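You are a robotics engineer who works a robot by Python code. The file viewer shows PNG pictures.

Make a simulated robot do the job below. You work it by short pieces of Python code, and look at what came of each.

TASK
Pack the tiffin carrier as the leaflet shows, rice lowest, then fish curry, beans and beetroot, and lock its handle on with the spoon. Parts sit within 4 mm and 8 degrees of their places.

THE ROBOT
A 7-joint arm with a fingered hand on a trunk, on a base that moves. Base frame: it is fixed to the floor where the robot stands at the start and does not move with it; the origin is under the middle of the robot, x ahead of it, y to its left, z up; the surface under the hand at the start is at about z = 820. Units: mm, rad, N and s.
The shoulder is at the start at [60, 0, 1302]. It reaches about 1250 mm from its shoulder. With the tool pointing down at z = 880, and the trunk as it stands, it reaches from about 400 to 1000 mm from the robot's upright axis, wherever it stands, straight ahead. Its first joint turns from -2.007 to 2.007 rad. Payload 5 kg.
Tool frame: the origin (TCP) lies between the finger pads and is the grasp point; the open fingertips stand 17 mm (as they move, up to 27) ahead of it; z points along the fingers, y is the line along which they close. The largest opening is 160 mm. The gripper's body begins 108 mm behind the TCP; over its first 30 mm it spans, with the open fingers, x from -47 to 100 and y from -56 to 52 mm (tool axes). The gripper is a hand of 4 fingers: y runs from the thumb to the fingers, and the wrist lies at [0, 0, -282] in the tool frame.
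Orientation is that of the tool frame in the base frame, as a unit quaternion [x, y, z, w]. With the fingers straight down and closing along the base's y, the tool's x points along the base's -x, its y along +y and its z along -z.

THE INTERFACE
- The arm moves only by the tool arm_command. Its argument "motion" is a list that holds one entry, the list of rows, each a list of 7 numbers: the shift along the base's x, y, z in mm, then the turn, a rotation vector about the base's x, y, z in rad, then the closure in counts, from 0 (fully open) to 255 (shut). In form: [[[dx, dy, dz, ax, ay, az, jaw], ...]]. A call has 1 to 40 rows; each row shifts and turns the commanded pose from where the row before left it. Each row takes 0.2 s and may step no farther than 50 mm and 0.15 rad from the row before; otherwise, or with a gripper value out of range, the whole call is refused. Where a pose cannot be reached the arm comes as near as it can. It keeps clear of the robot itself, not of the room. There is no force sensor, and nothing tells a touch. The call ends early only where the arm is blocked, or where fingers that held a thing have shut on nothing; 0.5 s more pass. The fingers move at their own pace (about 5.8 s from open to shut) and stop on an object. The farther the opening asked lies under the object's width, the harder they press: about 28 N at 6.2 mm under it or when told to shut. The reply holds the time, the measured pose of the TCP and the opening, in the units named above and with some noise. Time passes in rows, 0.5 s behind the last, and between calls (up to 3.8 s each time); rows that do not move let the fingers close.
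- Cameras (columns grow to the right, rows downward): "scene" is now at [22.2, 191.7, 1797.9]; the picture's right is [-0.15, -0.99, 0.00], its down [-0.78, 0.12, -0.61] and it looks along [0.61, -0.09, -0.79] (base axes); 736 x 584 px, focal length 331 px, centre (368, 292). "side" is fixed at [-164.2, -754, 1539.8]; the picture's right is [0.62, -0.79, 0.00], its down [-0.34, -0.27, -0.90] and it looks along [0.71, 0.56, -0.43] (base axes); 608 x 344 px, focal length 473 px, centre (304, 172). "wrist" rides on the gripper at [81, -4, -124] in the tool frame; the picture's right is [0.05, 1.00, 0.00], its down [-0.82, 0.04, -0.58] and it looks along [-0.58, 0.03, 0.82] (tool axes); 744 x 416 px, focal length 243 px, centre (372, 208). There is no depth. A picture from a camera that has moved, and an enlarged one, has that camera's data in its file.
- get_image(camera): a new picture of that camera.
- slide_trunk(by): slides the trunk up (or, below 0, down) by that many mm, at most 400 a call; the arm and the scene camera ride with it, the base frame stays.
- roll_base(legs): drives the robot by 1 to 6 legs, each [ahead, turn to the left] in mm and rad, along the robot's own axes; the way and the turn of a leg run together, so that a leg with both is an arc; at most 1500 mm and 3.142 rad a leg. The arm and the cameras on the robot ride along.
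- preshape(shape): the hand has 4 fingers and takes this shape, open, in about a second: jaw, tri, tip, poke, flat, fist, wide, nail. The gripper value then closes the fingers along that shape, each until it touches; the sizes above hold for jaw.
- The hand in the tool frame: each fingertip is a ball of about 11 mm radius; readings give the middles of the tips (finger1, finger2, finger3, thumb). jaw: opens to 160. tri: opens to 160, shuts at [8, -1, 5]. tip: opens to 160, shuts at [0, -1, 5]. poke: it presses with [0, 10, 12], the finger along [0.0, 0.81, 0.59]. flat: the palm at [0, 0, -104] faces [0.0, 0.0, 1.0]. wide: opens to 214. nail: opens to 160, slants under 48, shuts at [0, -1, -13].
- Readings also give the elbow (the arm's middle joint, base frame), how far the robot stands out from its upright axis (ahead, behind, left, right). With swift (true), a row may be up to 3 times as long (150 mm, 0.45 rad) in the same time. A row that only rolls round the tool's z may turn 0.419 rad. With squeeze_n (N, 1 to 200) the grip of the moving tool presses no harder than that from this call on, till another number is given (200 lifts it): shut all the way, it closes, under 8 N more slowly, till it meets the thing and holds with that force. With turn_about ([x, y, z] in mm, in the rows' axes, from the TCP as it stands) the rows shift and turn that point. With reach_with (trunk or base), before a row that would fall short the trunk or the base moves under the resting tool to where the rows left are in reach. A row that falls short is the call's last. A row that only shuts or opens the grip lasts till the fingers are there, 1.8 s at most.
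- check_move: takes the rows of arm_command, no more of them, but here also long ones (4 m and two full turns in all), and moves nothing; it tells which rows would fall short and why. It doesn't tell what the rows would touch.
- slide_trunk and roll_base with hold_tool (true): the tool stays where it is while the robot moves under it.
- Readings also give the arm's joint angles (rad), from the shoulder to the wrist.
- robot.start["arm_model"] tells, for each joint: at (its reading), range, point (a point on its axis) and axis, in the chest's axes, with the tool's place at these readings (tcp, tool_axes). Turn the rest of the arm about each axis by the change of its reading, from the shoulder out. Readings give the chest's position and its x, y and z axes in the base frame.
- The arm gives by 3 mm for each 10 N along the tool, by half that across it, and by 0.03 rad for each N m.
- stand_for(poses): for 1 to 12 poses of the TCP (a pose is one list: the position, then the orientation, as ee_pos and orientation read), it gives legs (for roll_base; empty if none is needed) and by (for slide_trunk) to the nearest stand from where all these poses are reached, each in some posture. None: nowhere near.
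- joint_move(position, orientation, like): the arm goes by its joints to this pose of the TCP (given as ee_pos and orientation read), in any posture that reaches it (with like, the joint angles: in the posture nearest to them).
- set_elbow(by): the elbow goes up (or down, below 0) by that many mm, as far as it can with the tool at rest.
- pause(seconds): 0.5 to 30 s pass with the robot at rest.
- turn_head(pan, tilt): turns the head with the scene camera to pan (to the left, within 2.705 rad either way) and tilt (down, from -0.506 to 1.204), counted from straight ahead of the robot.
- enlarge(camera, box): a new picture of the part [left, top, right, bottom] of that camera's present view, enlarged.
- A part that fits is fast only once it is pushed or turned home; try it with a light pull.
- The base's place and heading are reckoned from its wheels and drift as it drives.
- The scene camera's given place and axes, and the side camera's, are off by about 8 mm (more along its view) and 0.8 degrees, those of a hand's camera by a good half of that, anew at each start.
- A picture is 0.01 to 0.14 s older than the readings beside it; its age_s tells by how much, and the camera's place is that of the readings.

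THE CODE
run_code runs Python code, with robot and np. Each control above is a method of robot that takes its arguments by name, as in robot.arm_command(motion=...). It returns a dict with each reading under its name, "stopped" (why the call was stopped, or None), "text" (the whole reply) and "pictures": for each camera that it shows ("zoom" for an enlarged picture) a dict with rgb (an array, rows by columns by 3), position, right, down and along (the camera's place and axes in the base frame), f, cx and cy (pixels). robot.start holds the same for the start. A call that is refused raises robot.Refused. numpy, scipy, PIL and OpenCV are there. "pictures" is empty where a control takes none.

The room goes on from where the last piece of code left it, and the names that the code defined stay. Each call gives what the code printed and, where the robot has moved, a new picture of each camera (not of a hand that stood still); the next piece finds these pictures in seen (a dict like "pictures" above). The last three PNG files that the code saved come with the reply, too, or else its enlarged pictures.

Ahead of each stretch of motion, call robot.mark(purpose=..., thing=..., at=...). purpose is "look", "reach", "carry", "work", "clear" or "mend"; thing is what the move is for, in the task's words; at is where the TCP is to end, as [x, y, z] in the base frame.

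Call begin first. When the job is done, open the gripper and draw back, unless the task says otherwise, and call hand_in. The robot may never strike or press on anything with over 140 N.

Request:
begin()

```text
The code runs in /workdir/runs/start0.
clock: 0.0
ee_pos: [638.3, -24.2, 1102.8]
orientation: [0.0, 1.0, 0.001, -0.001]
gripper_width: 159.8
shape: jaw
fingertips: [[30.2, 90.0, 7.5], [0.0, 90.0, 7.2], [-30.0, 89.6, 7.3], [-0.4, -92.2, 3.6]]
joint angles: [0.363, 0.504, 0.391, 2.021, -0.298, 0.672, -1.351]
elbow: [325.6, -81.8, 1717.1]
trunk travel left (down, up): [-657.0, 333.0]
robot x, y, heading: [-0.0, 0.3, 0.0]
stands out: [701.0, 310.0, 350.0, 350.0]
chest position: [1.1, 0.1, 1302.7]
chest axes: [[1.0, 0.0001, -0.0009], [-0.0001, 1.0, -0.0005], [0.0009, 0.0005, 1.0]]
head pan, tilt: [-0.154, 0.909]
at 0 s; pictures: scene, wrist, side
```

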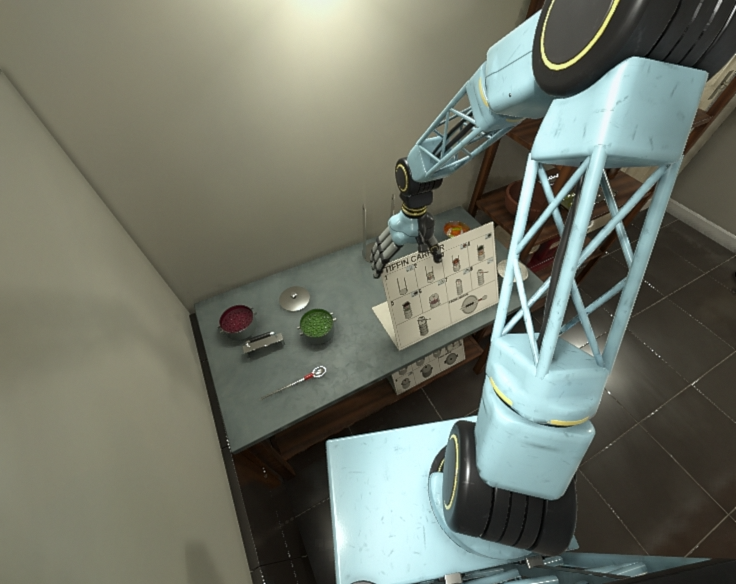

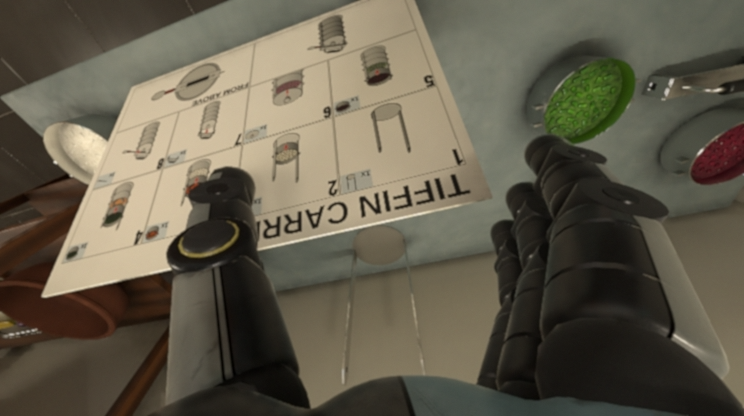

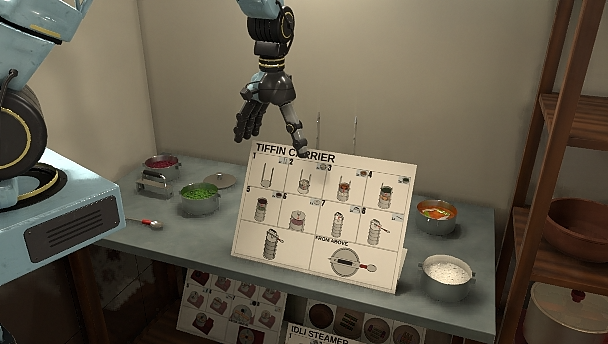

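```python
from PIL import Image
import json
print({k:v for k,v in robot.start.items() if k not in('pictures','text')})
def sv(p,name):
    Image.fromarray(np.asarray(p['rgb']).astype('uint8')).save(name)
r=robot.enlarge(camera='side',box=[225,135,425,300]); print(r['text']); z=r['pictures']['zoom']; print(z['rgb'].shape, {k:v for k,v in z.items() if k!='rgb'})
sv(z,'a.png')
r=robot.enlarge(camera='scene',box=[370,215,510,355]); sv(r['pictures']['zoom'],'b.png')
r=robot.enlarge(camera='scene',box=[205,270,355,410]); sv(r['pictures']['zoom'],'c.png')
```

```text
{'stopped': None, 'clock': 0.0, 'ee_pos': [638.3, -24.2, 1102.8], 'orientation': [0.0, 1.0, 0.001, -0.001], 'gripper_width': 159.8, 'shape': 'jaw', 'fingertips': [[30.2, 90.0, 7.5], [0.0, 90.0, 7.2], [-30.0, 89.6, 7.3], [-0.4, -92.2, 3.6]], 'joint angles': [0.363, 0.504, 0.391, 2.021, -0.298, 0.672, -1.351], 'elbow': [325.6, -81.8, 1717.1], 'trunk travel left (down, up)': [-657.0, 333.0], 'robot x, y, heading': [-0.0, 0.3, 0.0], 'stands out': [701.0, 310.0, 350.0, 350.0], 'chest position': [1.1, 0.1, 1302.7], 'chest axes': [[1.0, 0.0001, -0.0009], [-0.0001, 1.0, -0.0005], [0.0009, 0.0005, 1.0]], 'head pan, tilt': [-0.154, 0.909], 'arm_model': {'at': [0.36268, 0.50388, 0.39113, 2.02144, -0.2981, 0.67178, -1.35123], 'range': [[-1.95477, 1.95477], [-0.31416, 2.70526], [-2.56563, 2.56563], [0.03491, 2.56563], [-2.86234, 2.86234], [-2.00713, 2.00713], [-3.00197, 3.00197]], 'point': [[59.0, -0.6, -99.9], [58.9, -0.6, 0.1], [126.4, -26.4, 131.3], [322.4, -83.4, 418.2], [446.2, -68.5, 328.5], [636.5, -25.4, 83.2], [636.4, -25.3, 13.2]], 'axis': [[0.0009, 0.0005, -1.0], [0.3547, 0.935, 0.0008], [0.4507, -0.1717, 0.876], [0.0156, 0.9827, 0.1846], [0.6071, 0.1374, -0.7826], [-0.2184, 0.9759, 0.0019], [-0.0004, 0.0019, -1.0]],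 'slides': [False, False, False, False, False, False, False], 'tcp': [636.4, -24.9, -198.5], 'tool_axes': [[-1.0, -0.0006, 0.0003], [-0.0006, 1.0, 0.0019], [-0.0004, 0.0019, -1.0]]}}
2.08 times; it has an f, cx and cy of its own
(344, 608, 3) {'position': array([-164.2, -754. , 1539.8]), 'right': array([ 0.6164, -0.7874,  0.    ]), 'down': array([-0.3403, -0.2664, -0.9018]), 'along': array([ 0.7101,  0.5559, -0.4321]), 'f': 985.2, 'cx': 260.2, 'cy': 77.1, 'age_s': 0.1}
at 0 s; pictures: a.png, b.png, c.png
```

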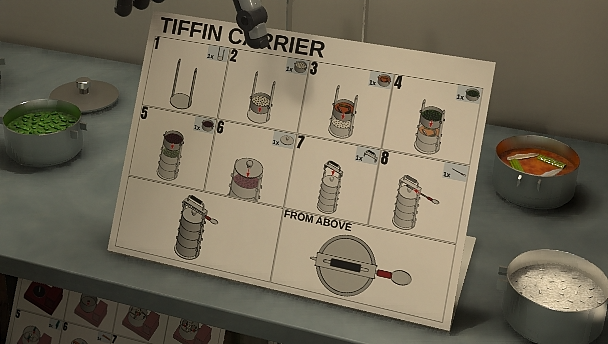

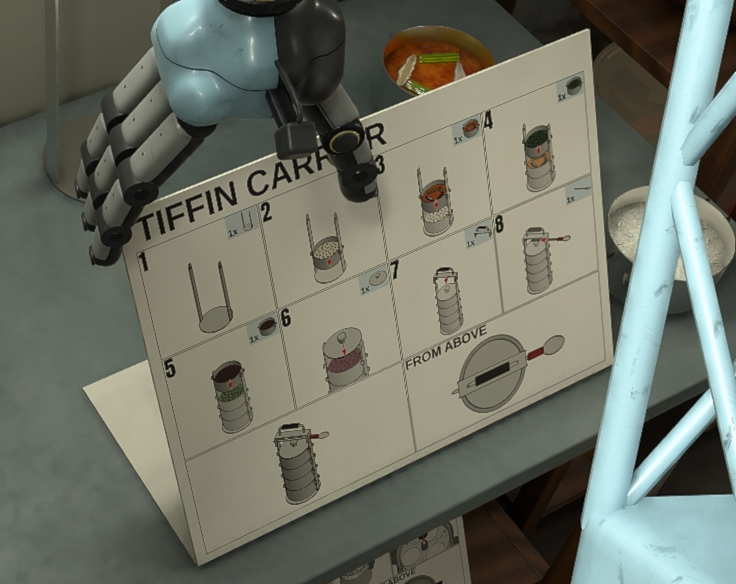

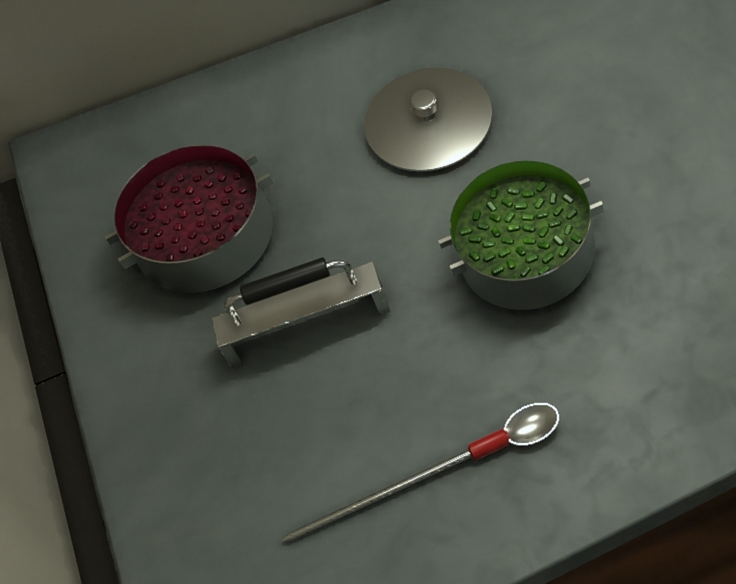

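```python
def zoom(cam,box,name=None):
    r=robot.enlarge(camera=cam,box=[int(b) for b in box]); z=r['pictures']['zoom']
    if name: sv(z,name)
    return z
z=zoom('side',[300,225,400,285],'a.png'); print(z['f'])
z=zoom('side',[315,200,405,250],'b.png'); print(z['f'])
z=zoom('side',[235,215,315,265],'c.png'); print(z['f'])
```

```text
2709.4
3192.4
3251.3
at 0 s; pictures: a.png, b.png, c.png
```

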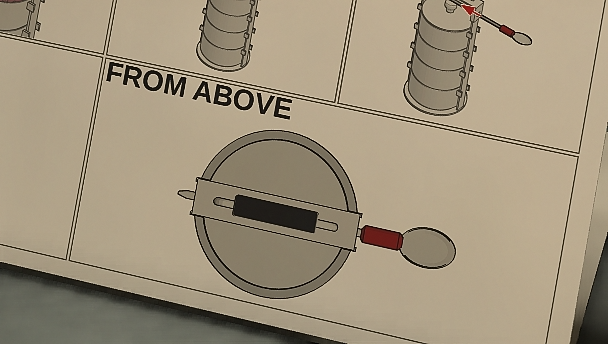

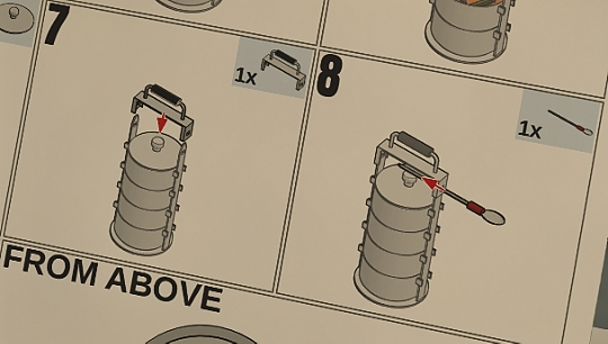

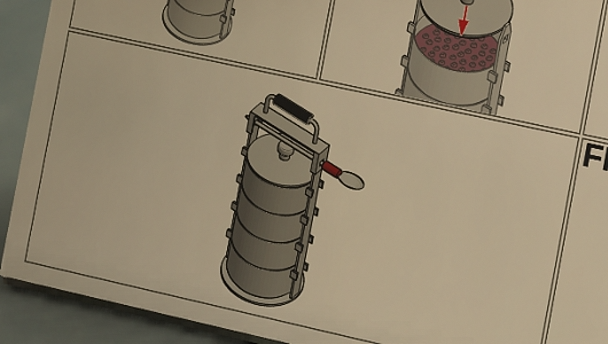

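```python
z=zoom('side',[245,150,345,206],'a.png'); print(z['f'])
z=zoom('side',[320,160,420,216],'b.png'); print(z['f'])
z=zoom('side',[290,100,390,160],'c.png'); print(z['f'])
```

```text
2873.2
2873.2
2709.4
at 0 s; pictures: a.png, b.png, c.png
```

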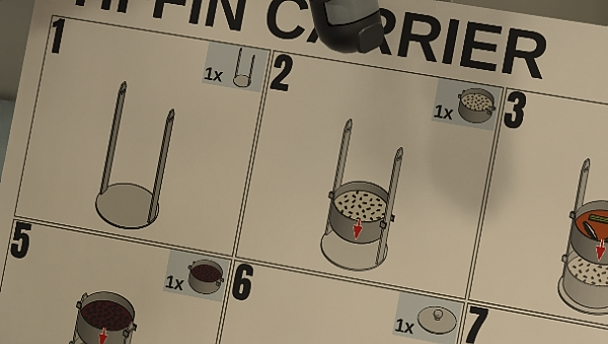

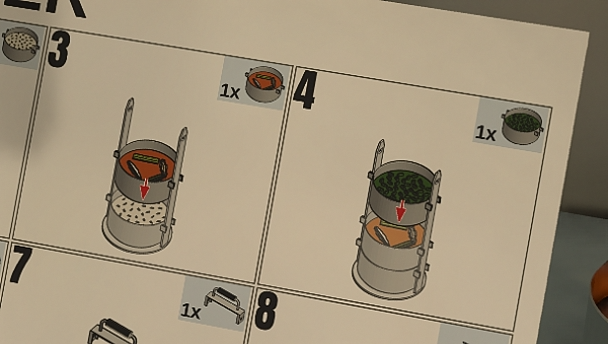

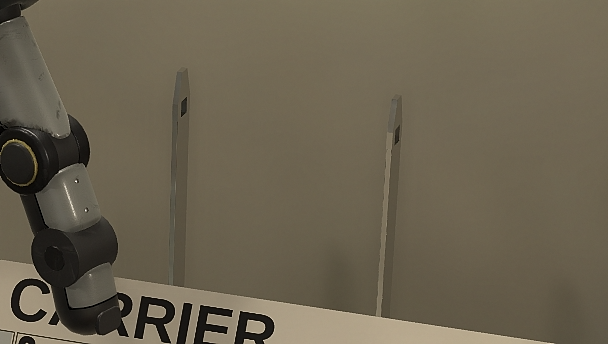

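```python
z=zoom('wrist',[300,210,480,390],'a.png'); print(z['f'])
z=zoom('scene',[335,180,435,280],'b.png'); print(z['f'])
z=zoom('wrist',[520,30,744,200],'c.png'); print(z['f'])
```

```text
561.7
1933.1
594.7
at 0 s; pictures: a.png, b.png, c.png
```

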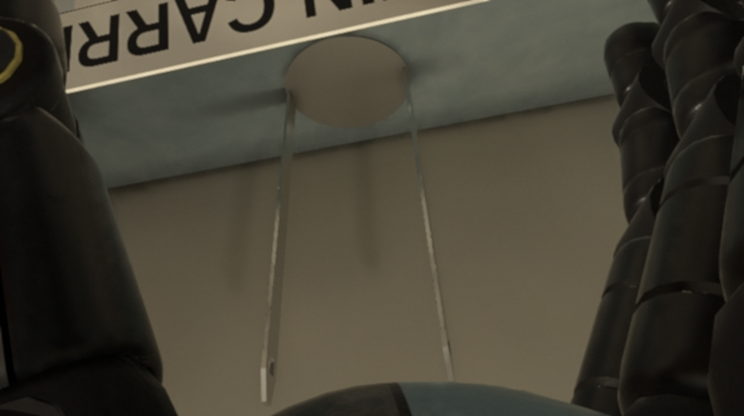

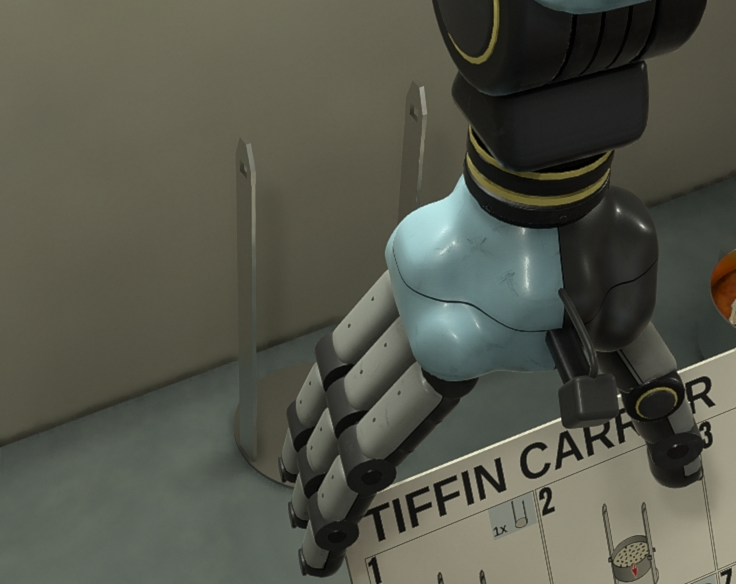

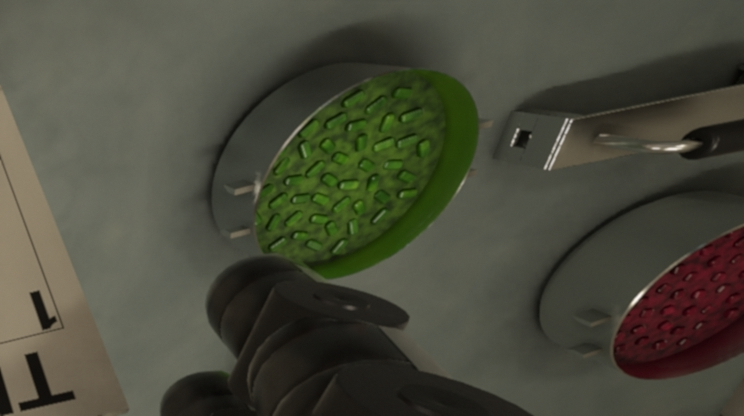

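```python
import cv2
from scipy.spatial.transform import Rotation as Rot
from scipy.optimize import least_squares
def ray(p,u,v):
    d=np.array(p['along'])+np.array(p['right'])*(u-p['cx'])/p['f']+np.array(p['down'])*(v-p['cy'])/p['f']
    return np.array(p['position'],float), d/np.linalg.norm(d)
def proj(p,X):
    X=np.atleast_2d(X)-np.array(p['position'])
    w=X@np.array(p['along'])
    return np.stack([p['cx']+p['f']*(X@np.array(p['right']))/w,p['cy']+p['f']*(X@np.array(p['down']))/w],-1)
def hit(p,u,v,z):
    o,d=ray(p,u,v); return o+d*(z-o[2])/d[2]
def tri(obs):
    A=np.zeros((3,3));b=np.zeros(3);rs=[]
    for p,u,v in obs:
        o,d=ray(p,u,v);M=np.eye(3)-np.outer(d,d);A+=M;b+=M@o;rs.append((o,M))
    X=np.linalg.solve(A,b)
    return X,[round(float(np.linalg.norm(M@(X-o))),1) for o,M in rs]
np.set_printoptions(precision=3,suppress=True)
P={}
P['sc_post']=zoom('scene',[335,180,435,280])
P['si_post']=zoom('side',[290,100,390,160])
P['w_post']=zoom('wrist',[300,210,480,390])
print(tri([(P['sc_post'],245,140),(P['si_post'],183,69)]))
print(tri([(P['sc_post'],417,82),(P['si_post'],397,96),(P['w_post'],265,402)]))
print(tri([(P['sc_post'],417,82),(P['si_post'],397,96)]))
print(hit(P['w_post'],348,81,823))
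P['si_rice']=zoom('side',[395,245,500,305],'a.png')
P['si_curry']=zoom('side',[385,185,490,245],'b.png')
P['si_left']=zoom('side',[120,145,260,235],'c.png')
for k in ['scene','side','wrist']:
    p=robot.start['pictures'][k]; print(k,{a:b for a,b in p.items() if a!='rgb'})
```

```text
(array([ 953.215,   62.087, 1081.521]), [1.1, 1.1])
(array([ 992.184,  -49.137, 1079.407]), [3.4, 2.0, 2.0])
(array([ 991.795,  -48.965, 1080.761]), [2.6, 2.6])
[942.868   8.494 823.   ]
scene {'position': array([  22.2,  191.7, 1797.9]), 'right': array([-0.152, -0.988,  0.001]), 'down': array([-0.78 ,  0.12 , -0.614]), 'along': array([ 0.606, -0.094, -0.79 ]), 'f': 331.0, 'cx': 368.0, 'cy': 292.0, 'age_s': 0.036}
side {'position': array([-164.2, -754. , 1539.8]), 'right': array([ 0.616, -0.787,  0.   ]), 'down': array([-0.34 , -0.266, -0.902]), 'along': array([ 0.71 ,  0.556, -0.432]), 'f': 472.6, 'cx': 304.0, 'cy': 172.0, 'age_s': 0.1}
wrist {'position': array([ 557.7,  -28.3, 1226.1]), 'right': array([-0.05 ,  0.999,  0.   ]), 'down': array([0.817, 0.041, 0.576]), 'along': array([ 0.575,  0.029, -0.818]), 'f': 243.0, 'cx': 372.0, 'cy': 208.0, 'age_s': 0.027}
at 0 s; pictures: a.png, b.png, c.png
```

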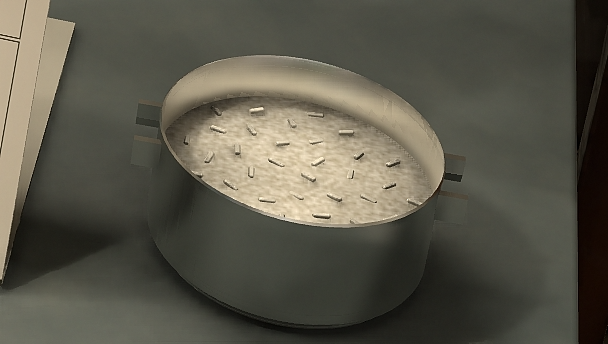

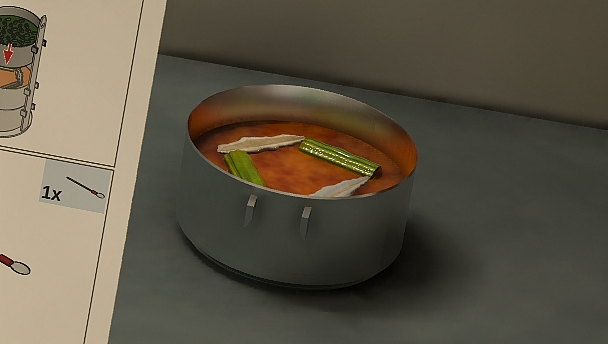

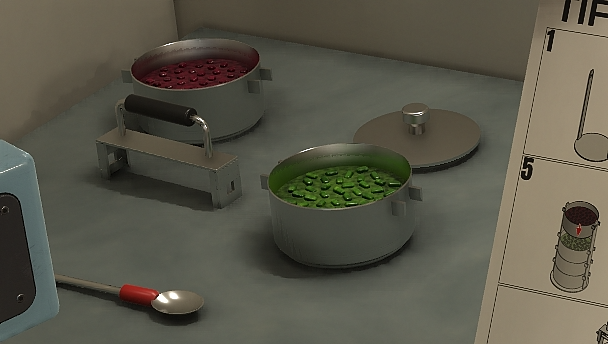

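```python
P['sc_handle']=zoom('scene',[210,290,333,387],'a.png')
P['si_handle']=zoom('side',[120,150,221,207],'b.png')
P['w_handle']=zoom('wrist',[620,50,744,120],'c.png')
for k in ['sc_handle','si_handle','w_handle']: print({a:b for a,b in P[k].items() if a!='rgb'})
print(repr(P['sc_handle']['right']), P['sc_handle']['right'][0])
```

```text
{'position': array([  22.2,  191.7, 1797.9]), 'right': array([-0.152, -0.988,  0.001]), 'down': array([-0.78 ,  0.12 , -0.614]), 'along': array([ 0.606, -0.094, -0.79 ]), 'f': 1980.6, 'cx': 945.4, 'cy': 13.8, 'age_s': 0.036}
{'position': array([-164.2, -754. , 1539.8]), 'right': array([ 0.616, -0.787,  0.   ]), 'down': array([-0.34 , -0.266, -0.902]), 'along': array([ 0.71 ,  0.556, -0.432]), 'f': 2844.8, 'cx': 1107.6, 'cy': 132.9, 'age_s': 0.1}
{'position': array([ 557.7,  -28.3, 1226.1]), 'right': array([-0.05 ,  0.999,  0.   ]), 'down': array([0.817, 0.041, 0.576]), 'along': array([ 0.575,  0.029, -0.818]), 'f': 1444.3, 'cx': -1466.7, 'cy': 939.0, 'age_s': 0.027}
array([-0.152, -0.988,  0.001]) -0.1524
at 0 s; pictures: a.png, b.png, c.png
```

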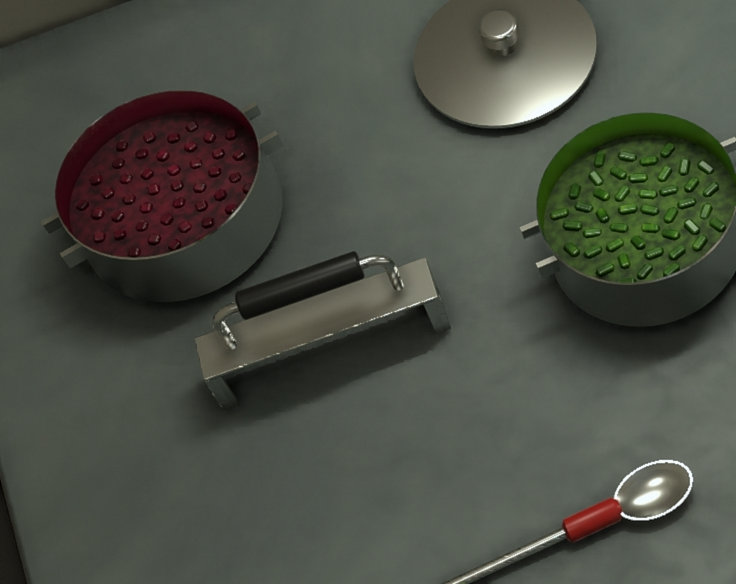

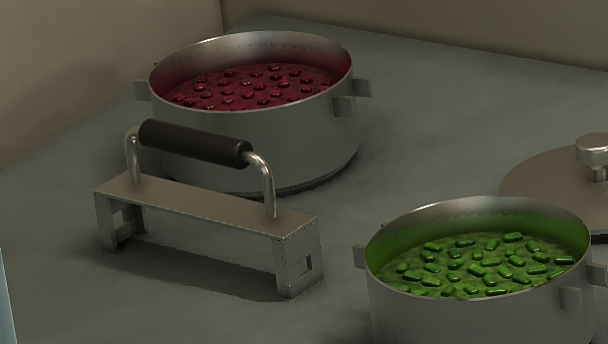

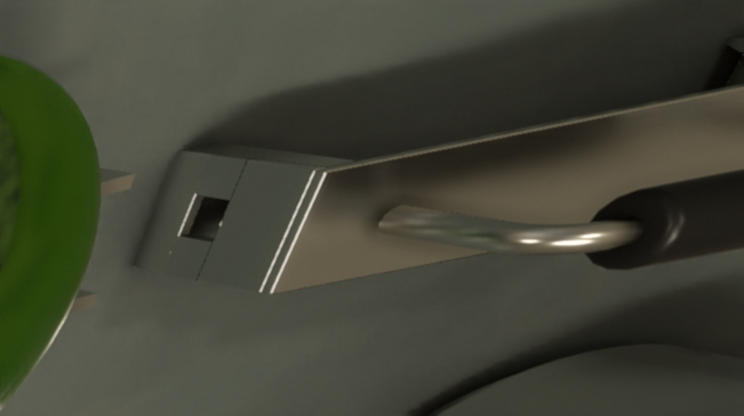

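```python
P['si_hand']=zoom('side',[190,20,370,170],'a.png')
P['sc_hand']=zoom('scene',[350,170,473,290],'b.png')
P['si_hand2']=zoom('side',[220,55,321,112],'c.png')
```

```text
at 0 s; pictures: a.png, b.png, c.png
```

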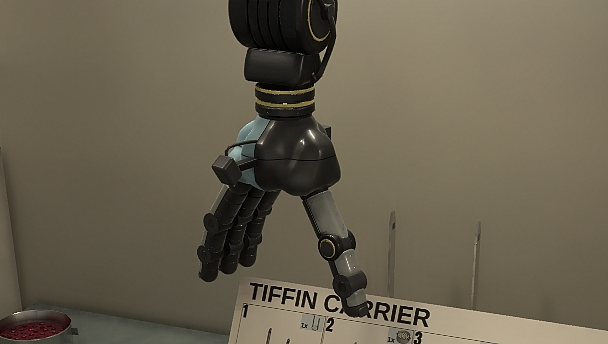

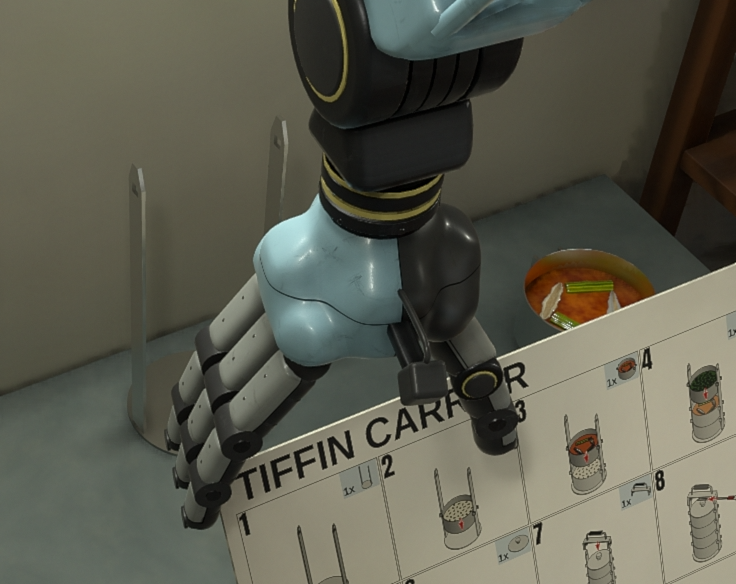

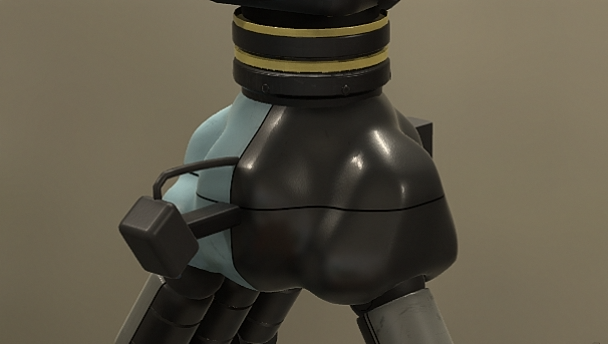

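```python
from PIL import ImageDraw
def tiles(items,name,half=20,scale=7,cols=4,gain=1.0):
    # items: (pic,u,v,label); draws a small cross at u,v
    W=2*half*scale
    rows=(len(items)+cols-1)//cols
    out=Image.new('RGB',(cols*(W+4),rows*(W+4)),(255,255,255))
    for i,(p,u,v,l) in enumerate(items):
        img=np.asarray(p['rgb']).astype(np.float32)
        M=np.array([[1/scale,0,u-half+0.5/scale-0.5],[0,1/scale,v-half+0.5/scale-0.5]])
        c=cv2.warpAffine(img,M,(W,W),flags=cv2.INTER_CUBIC|cv2.WARP_INVERSE_MAP)
        if gain=='auto':
            lo,hi=np.percentile(c,0.5),np.percentile(c,99.5); c=(c-lo)/(hi-lo+1e-6)*255
        else: c=c*gain
        im=Image.fromarray(np.clip(c,0,255).astype('uint8')); d=ImageDraw.Draw(im)
        m=W/2
        for a,b in [((m-14,m),(m-4,m)),((m+4,m),(m+14,m)),((m,m-14),(m,m-4)),((m,m+4),(m,m+14))]: d.line([a,b],fill=(255,0,0))
        for t in range(-half//5*5,half+1,5):
            d.line([(m+t*scale,0),(m+t*scale,5)],fill=(255,255,0)); d.line([(0,m+t*scale),(5,m+t*scale)],fill=(255,255,0))
        d.text((8,8),f'{l} {u:.1f},{v:.1f}',fill=(0,255,255))
        out.paste(im,((i%cols)*(W+4),(i//cols)*(W+4)))
    out.save(name)
S0={k:robot.start['pictures'][k] for k in ['scene','side','wrist']}
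SZ={'scene':(736,584),'side':(608,344),'wrist':(744,416)}
def zoom_at(cam,u,v,k=6,name=None):
    W,H=SZ[cam]; w=int(np.ceil(W/k)); h=int(np.floor(H/k))
    l=int(np.clip(round(u-w/2),0,W-w)); t=int(np.clip(round(v-h/2),0,H-h))
    return zoom(cam,[l,t,l+w,t+h],name)
def conv(p,q,u,v):
    return q['cx']+(u-p['cx'])*q['f']/p['f'], q['cy']+(v-p['cy'])*q['f']/p['f']
guess={'LTL':{'scene':(382,264),'side':(252.5,140.5),'wrist':(492,198)},
'LTR':{'scene':(493,222),'side':(417,164.5),'wrist':(41,297)},
'LBL':{'scene':(400,351),'side':(231,255)},
'LBR':{'scene':(498.5,302),'side':(395,293.5),'wrist':(131,86)},
'TFR':{'side':(496,335),'wrist':(1,95)},
'TBR':{'side':(495,207),'scene':(460,206)},
'TBL':{'side':(163,151),'scene':(194,303)},
}
OB={}
items=[]
for n,g in guess.items():
    for c,(u,v) in g.items():
        z=zoom_at(c,u,v); uu,vv=conv(S0[c],z,u,v); OB[(n,c)]=[z,uu,vv]; items.append((z,uu,vv,n+' '+c))
tiles(items,'a.png',gain='auto')
```

```text
at 0 s; pictures: a.png
```

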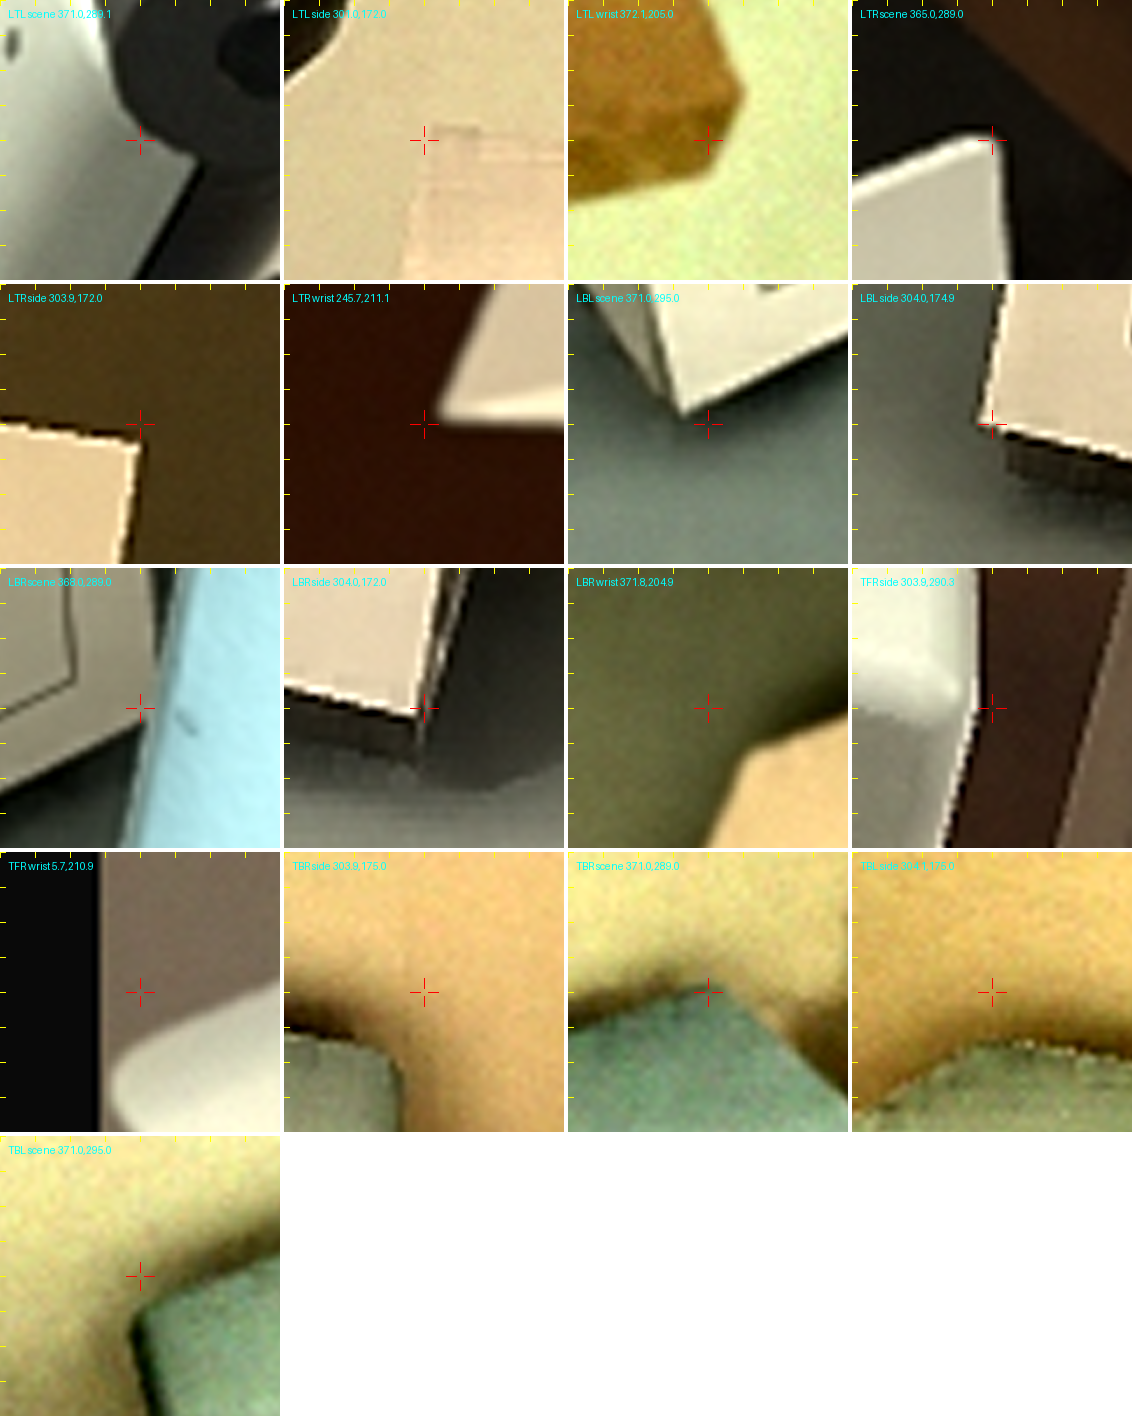

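```python
import time
def mosaic(cam,box,k=6):
    W,H=SZ[cam]; w=int(np.ceil(W/k)); h=int(np.floor(H/k))
    f0={'scene':331.0,'side':472.6,'wrist':243.0}[cam]
    L,T,R,B=[int(round(b)) for b in box]; L=max(L,0);T=max(T,0);R=min(R,W);B=min(B,H)
    out=np.zeros(((B-T)*k,(R-L)*k,3),np.float32); wt=np.zeros(out.shape[:2],np.float32)
    m=None
    ts=sorted(set(min(t,H-h) for t in range(T,max(B-2,T+1),h-2))); ls=sorted(set(min(l,W-w) for l in range(L,max(R-2,L+1),w-2)))
    for t in ts:
        for l in ls:
            z=zoom(cam,[l,t,l+w,t+h])
            if m is None:
                m={a:z[a] for a in ['position','right','down','along']}; m.update(f=f0*k,cx=(W/2-L)*k,cy=(H/2-T)*k,cam=cam)
            s=z['f']/m['f']
            M=np.array([[s,0,z['cx']+(0.5-m['cx'])*s-0.5],[0,s,z['cy']+(0.5-m['cy'])*s-0.5]])
            im=np.asarray(z['rgb']).astype(np.float32)
            ww=np.ones(im.shape[:2],np.float32); ww[:2]=0;ww[-2:]=0;ww[:,:2]=0;ww[:,-2:]=0
            a=cv2.warpAffine(im,M,out.shape[1::-1],flags=cv2.INTER_LINEAR|cv2.WARP_INVERSE_MAP)
            b=cv2.warpAffine(ww,M,out.shape[1::-1],flags=cv2.INTER_LINEAR|cv2.WARP_INVERSE_MAP)
            out+=a*b[...,None]; wt+=b
    m['rgb']=np.clip(out/np.maximum(wt,1e-6)[...,None],0,255).astype('uint8')
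    return m
t=time.time()
M0={'scene':mosaic('scene',[185,190,545,460]),'side':mosaic('side',[100,50,510,344]),'wrist':mosaic('wrist',[0,0,744,400])}
print(time.time()-t)
def show(p,box,name,s=1,gain=1.0,pts=None,lines=None):
    L,T,R,B=[int(round(b)) for b in box]
    im=Image.fromarray(np.clip(np.asarray(p['rgb']).astype(float)*gain,0,255).astype('uint8')).crop((L,T,R,B)).resize((int((R-L)*s),int((B-T)*s)),Image.BICUBIC)
    d=ImageDraw.Draw(im)
    st=100 if s<1 else 50 if s<2.5 else 20
    for x in range((L//st+1)*st,R,st): d.line([((x-L)*s,0),((x-L)*s,6)],fill=(255,255,0)); d.text(((x-L)*s+2,6),str(x),fill=(255,255,0))
    for y in range((T//st+1)*st,B,st): d.line([(0,(y-T)*s),(6,(y-T)*s)],fill=(255,255,0)); d.text((8,(y-T)*s-4),str(y),fill=(255,255,0))
    if pts is not None:
        for u,v in pts: d.ellipse([(u-L)*s-1,(v-T)*s-1,(u-L)*s+1,(v-T)*s+1],fill=(0,255,255))
    if lines is not None:
        for ln in lines: d.line([((u-L)*s,(v-T)*s) for u,v in ln],fill=(255,0,255))
    im.save(name)
for c,n in zip(M0,'abc'):
    h,w=M0[c]['rgb'].shape[:2]; show(M0[c],[0,0,w,h],n+'.png',s=1400/w)
```

```text
63.83924055099487
at 0 s; pictures: a.png, b.png, c.png
```

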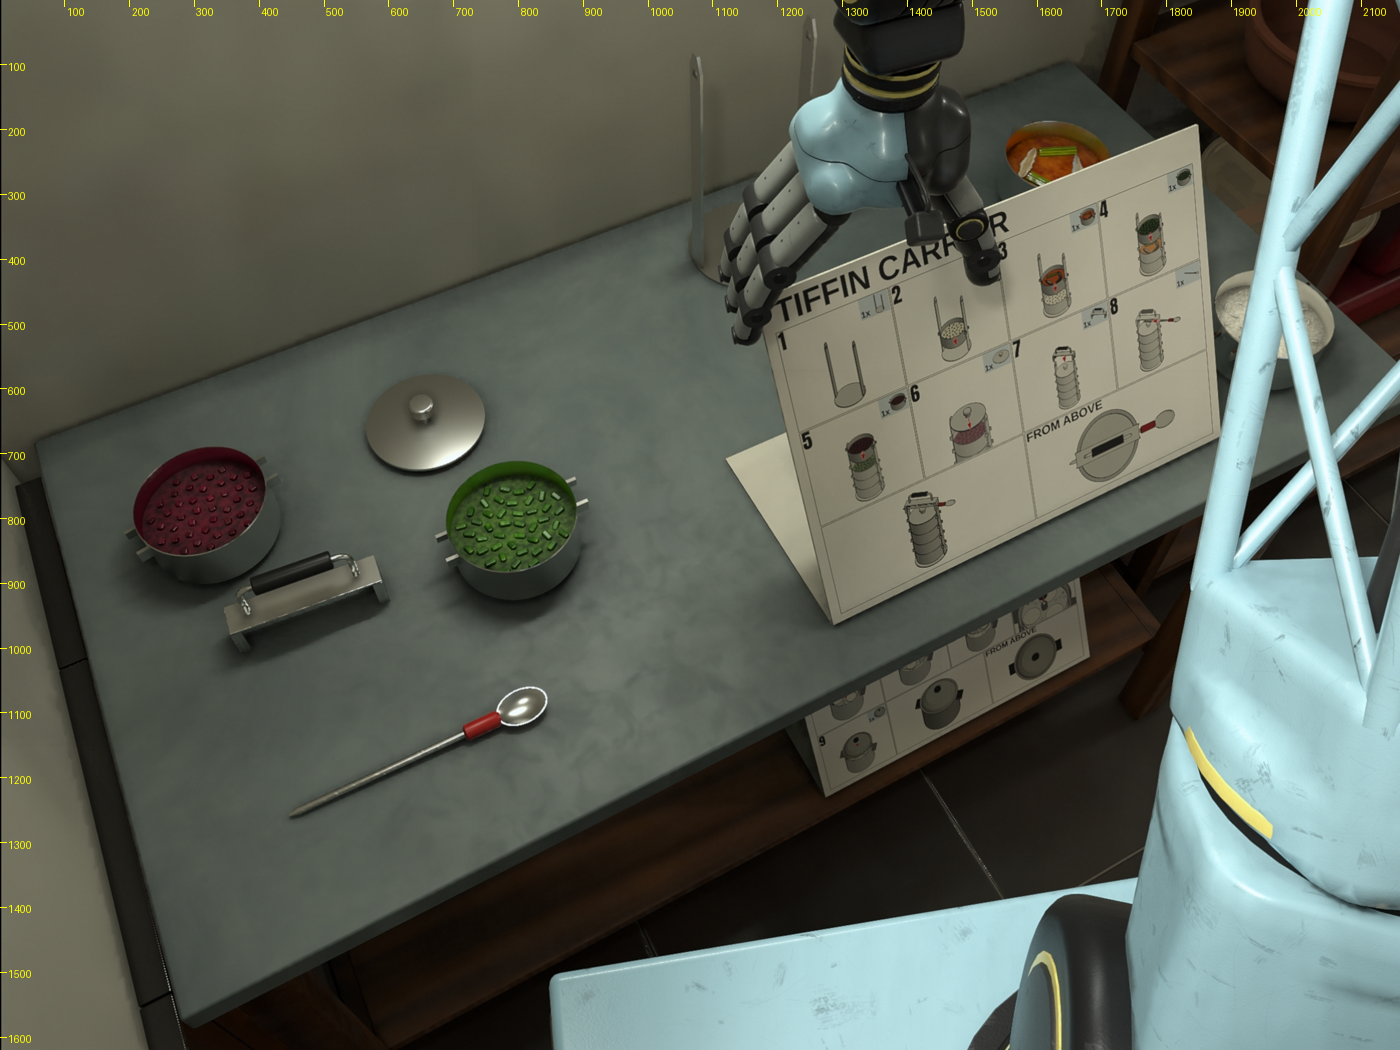

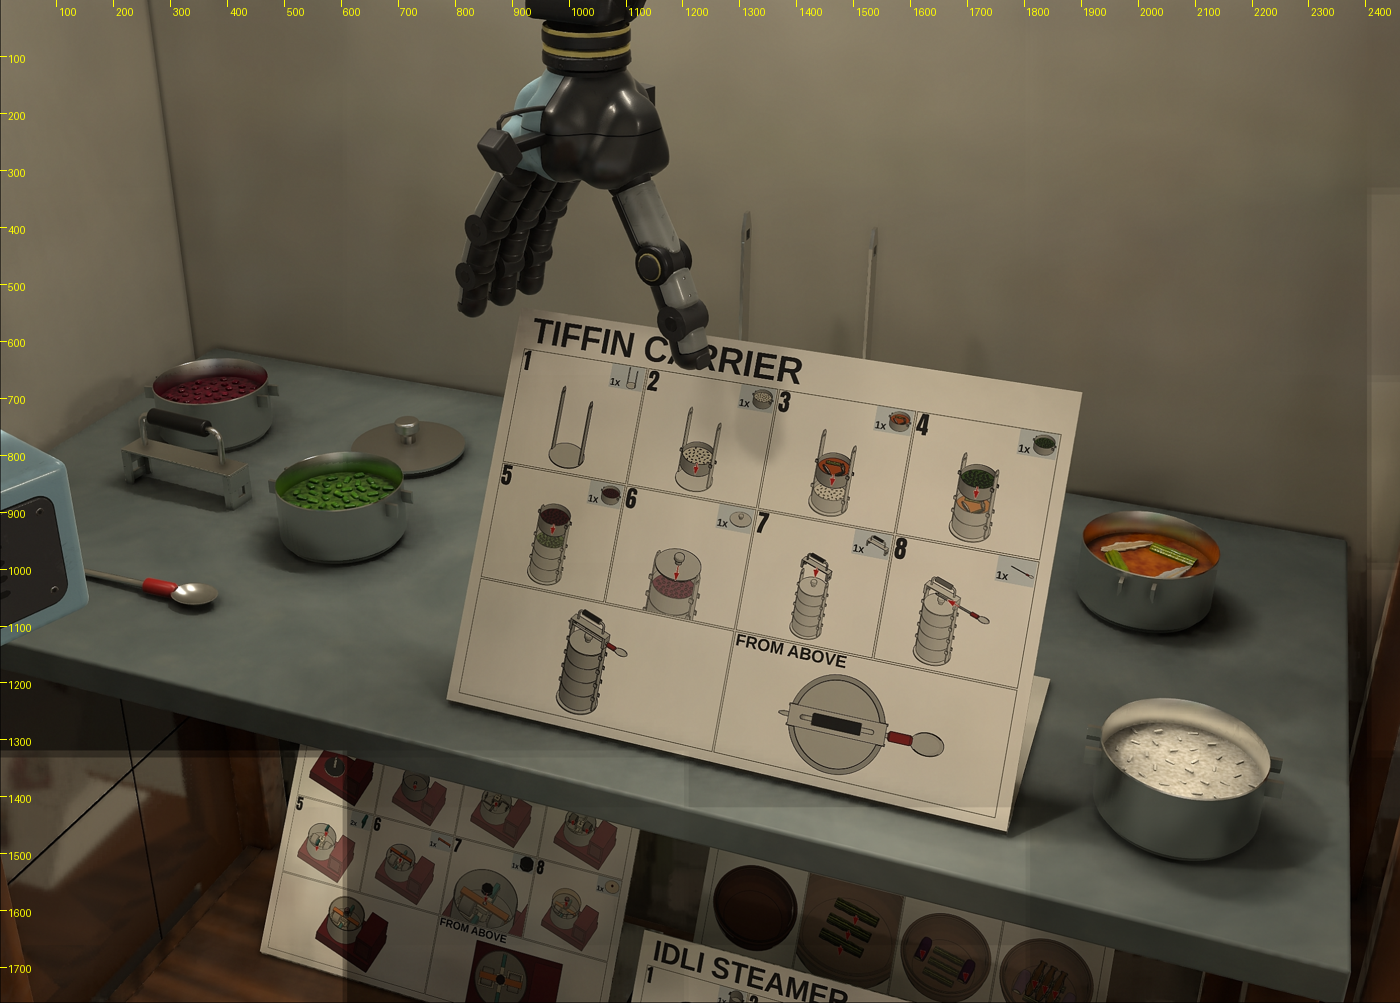

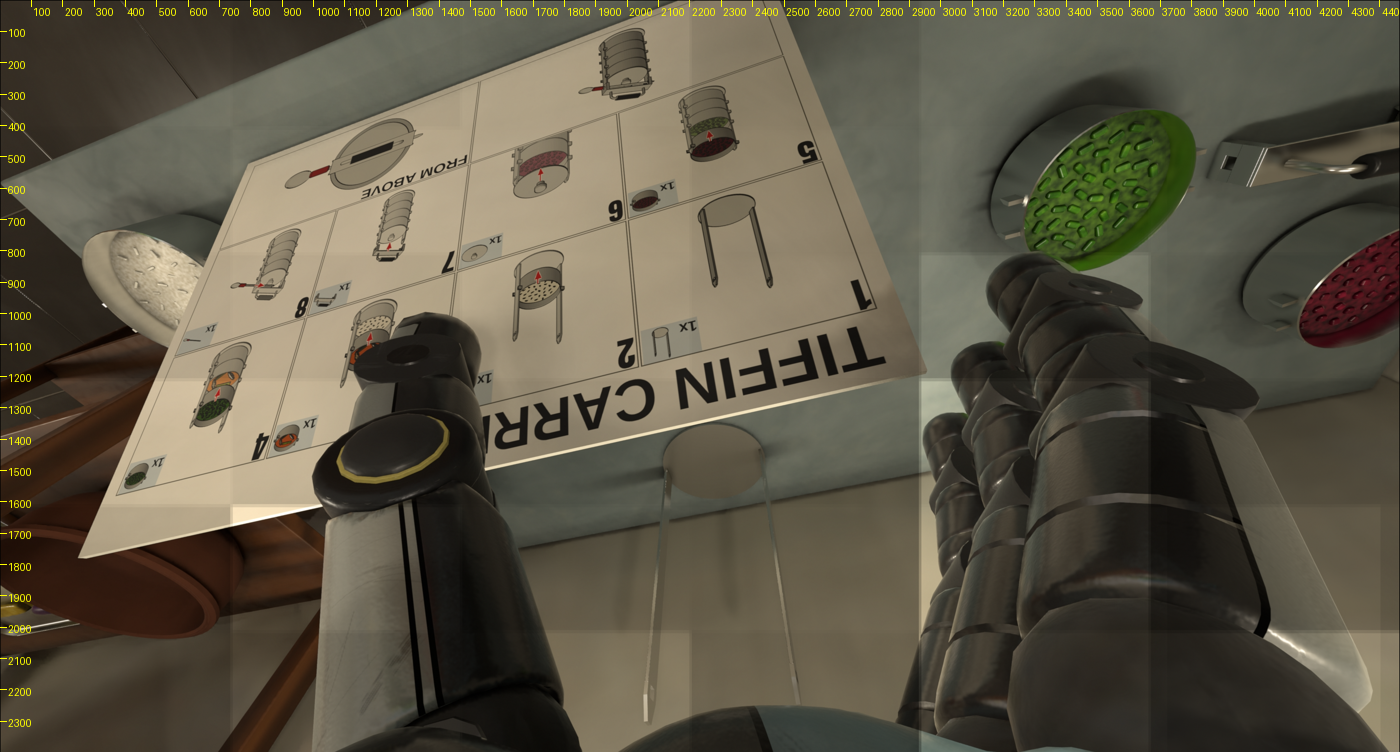

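```python
K={'scene':2160/1400,'side':2460/1400,'wrist':4464/1400}
def homog(src,dst): return cv2.findHomography(np.float32(src),np.float32(dst))[0]
rect=[(50,100),(1050,100),(50,800),(1050,800)]
Hs={}
Hs['side']=homog(rect,np.array([(523,348),(1061,434),(459,692),(996,816)])*K['side']-0.5)
Hs['scene']=homog(rect,np.array([(775,333),(1193,164),(840,613),(1213,434)])*K['scene']-0.5)
def ap(H,p):
    p=np.atleast_2d(p); q=np.c_[p,np.ones(len(p))]@H.T; return q[:,:2]/q[:,2:]
m=ap(np.linalg.inv(Hs['side']),np.array([481,577])*K['side'])[0]
Hs['wrist']=homog([rect[0],rect[1],tuple(m),rect[3]],np.array([(877,308),(116,495),(783,56),(254,165)])*K['wrist']-0.5)
def gray(p): return cv2.cvtColor(np.asarray(p['rgb']).astype('uint8'),cv2.COLOR_RGB2GRAY).astype(np.float32)
RC={c:cv2.warpPerspective(gray(M0[c]),Hs[c],(1100,850),flags=cv2.INTER_CUBIC|cv2.WARP_INVERSE_MAP) for c in Hs}
def match(A,B,x,y,h=22,s=12):
    if x-h-s<0 or y-h-s<0 or x+h+s>=A.shape[1] or y+h+s>=A.shape[0]: return None
    r=cv2.matchTemplate(B[y-h-s:y+h+s+1,x-h-s:x+h+s+1],A[y-h:y+h+1,x-h:x+h+1],cv2.TM_CCOEFF_NORMED)
    j,i=np.unravel_index(r.argmax(),r.shape)
    if not(0<i<2*s and 0<j<2*s): return None
    dx=(r[j,i-1]-r[j,i+1])/(2*(r[j,i-1]-2*r[j,i]+r[j,i+1])); dy=(r[j-1,i]-r[j+1,i])/(2*(r[j-1,i]-2*r[j,i]+r[j+1,i]))
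    return x+i-s+dx,y+j-s+dy,r[j,i]
REF=cv2.GaussianBlur(RC['side'],(0,0),1.2)
FP=cv2.goodFeaturesToTrack(REF,60,0.05,60,blockSize=15)[:,0].astype(int)
OBS=[]  # (name, pic, u, v, sigma)
for i,(x,y) in enumerate(FP):
    got=[]
    for c in ['scene','wrist']:
        r=match(REF,cv2.GaussianBlur(RC[c],(0,0),0.8),x,y)
        if r and r[2]>0.9: got.append((f'L{i}',M0[c],*(ap(Hs[c],r[:2])[0]+0.5),1.0))
    if got: OBS+=got+[(f'L{i}',M0['side'],*(ap(Hs['side'],(x,y))[0]+0.5),1.0)]
print(len(OBS))
man={'postL':{'scene':(695,56),'side':(747,212)},
'postR':{'scene':(811,17),'side':(875,228),'wrist':(646,721)},
'H_fl':{'scene':(231,634),'side':(121,448)},
'H_fr':{'scene':(381,581),'side':(228,475),'wrist':(1266,145)},
'H_br':{'scene':(374,556),'side':(248,462),'wrist':(1250,186)},
'base_bl':{'scene':(726,460)},
'knob':{'scene':(421,404),'side':(407,420)},
'sheet_bl':{'scene':(826,796),'side':(260,951)},
}
items=[(M0[c],u*K[c],v*K[c],n+' '+c) for n,g in man.items() if len(g)>1 for c,(u,v) in g.items()]
tiles(items,'a.png',gain='auto',half=25,scale=6)
```

```text
150
at 0 s; pictures: a.png
```

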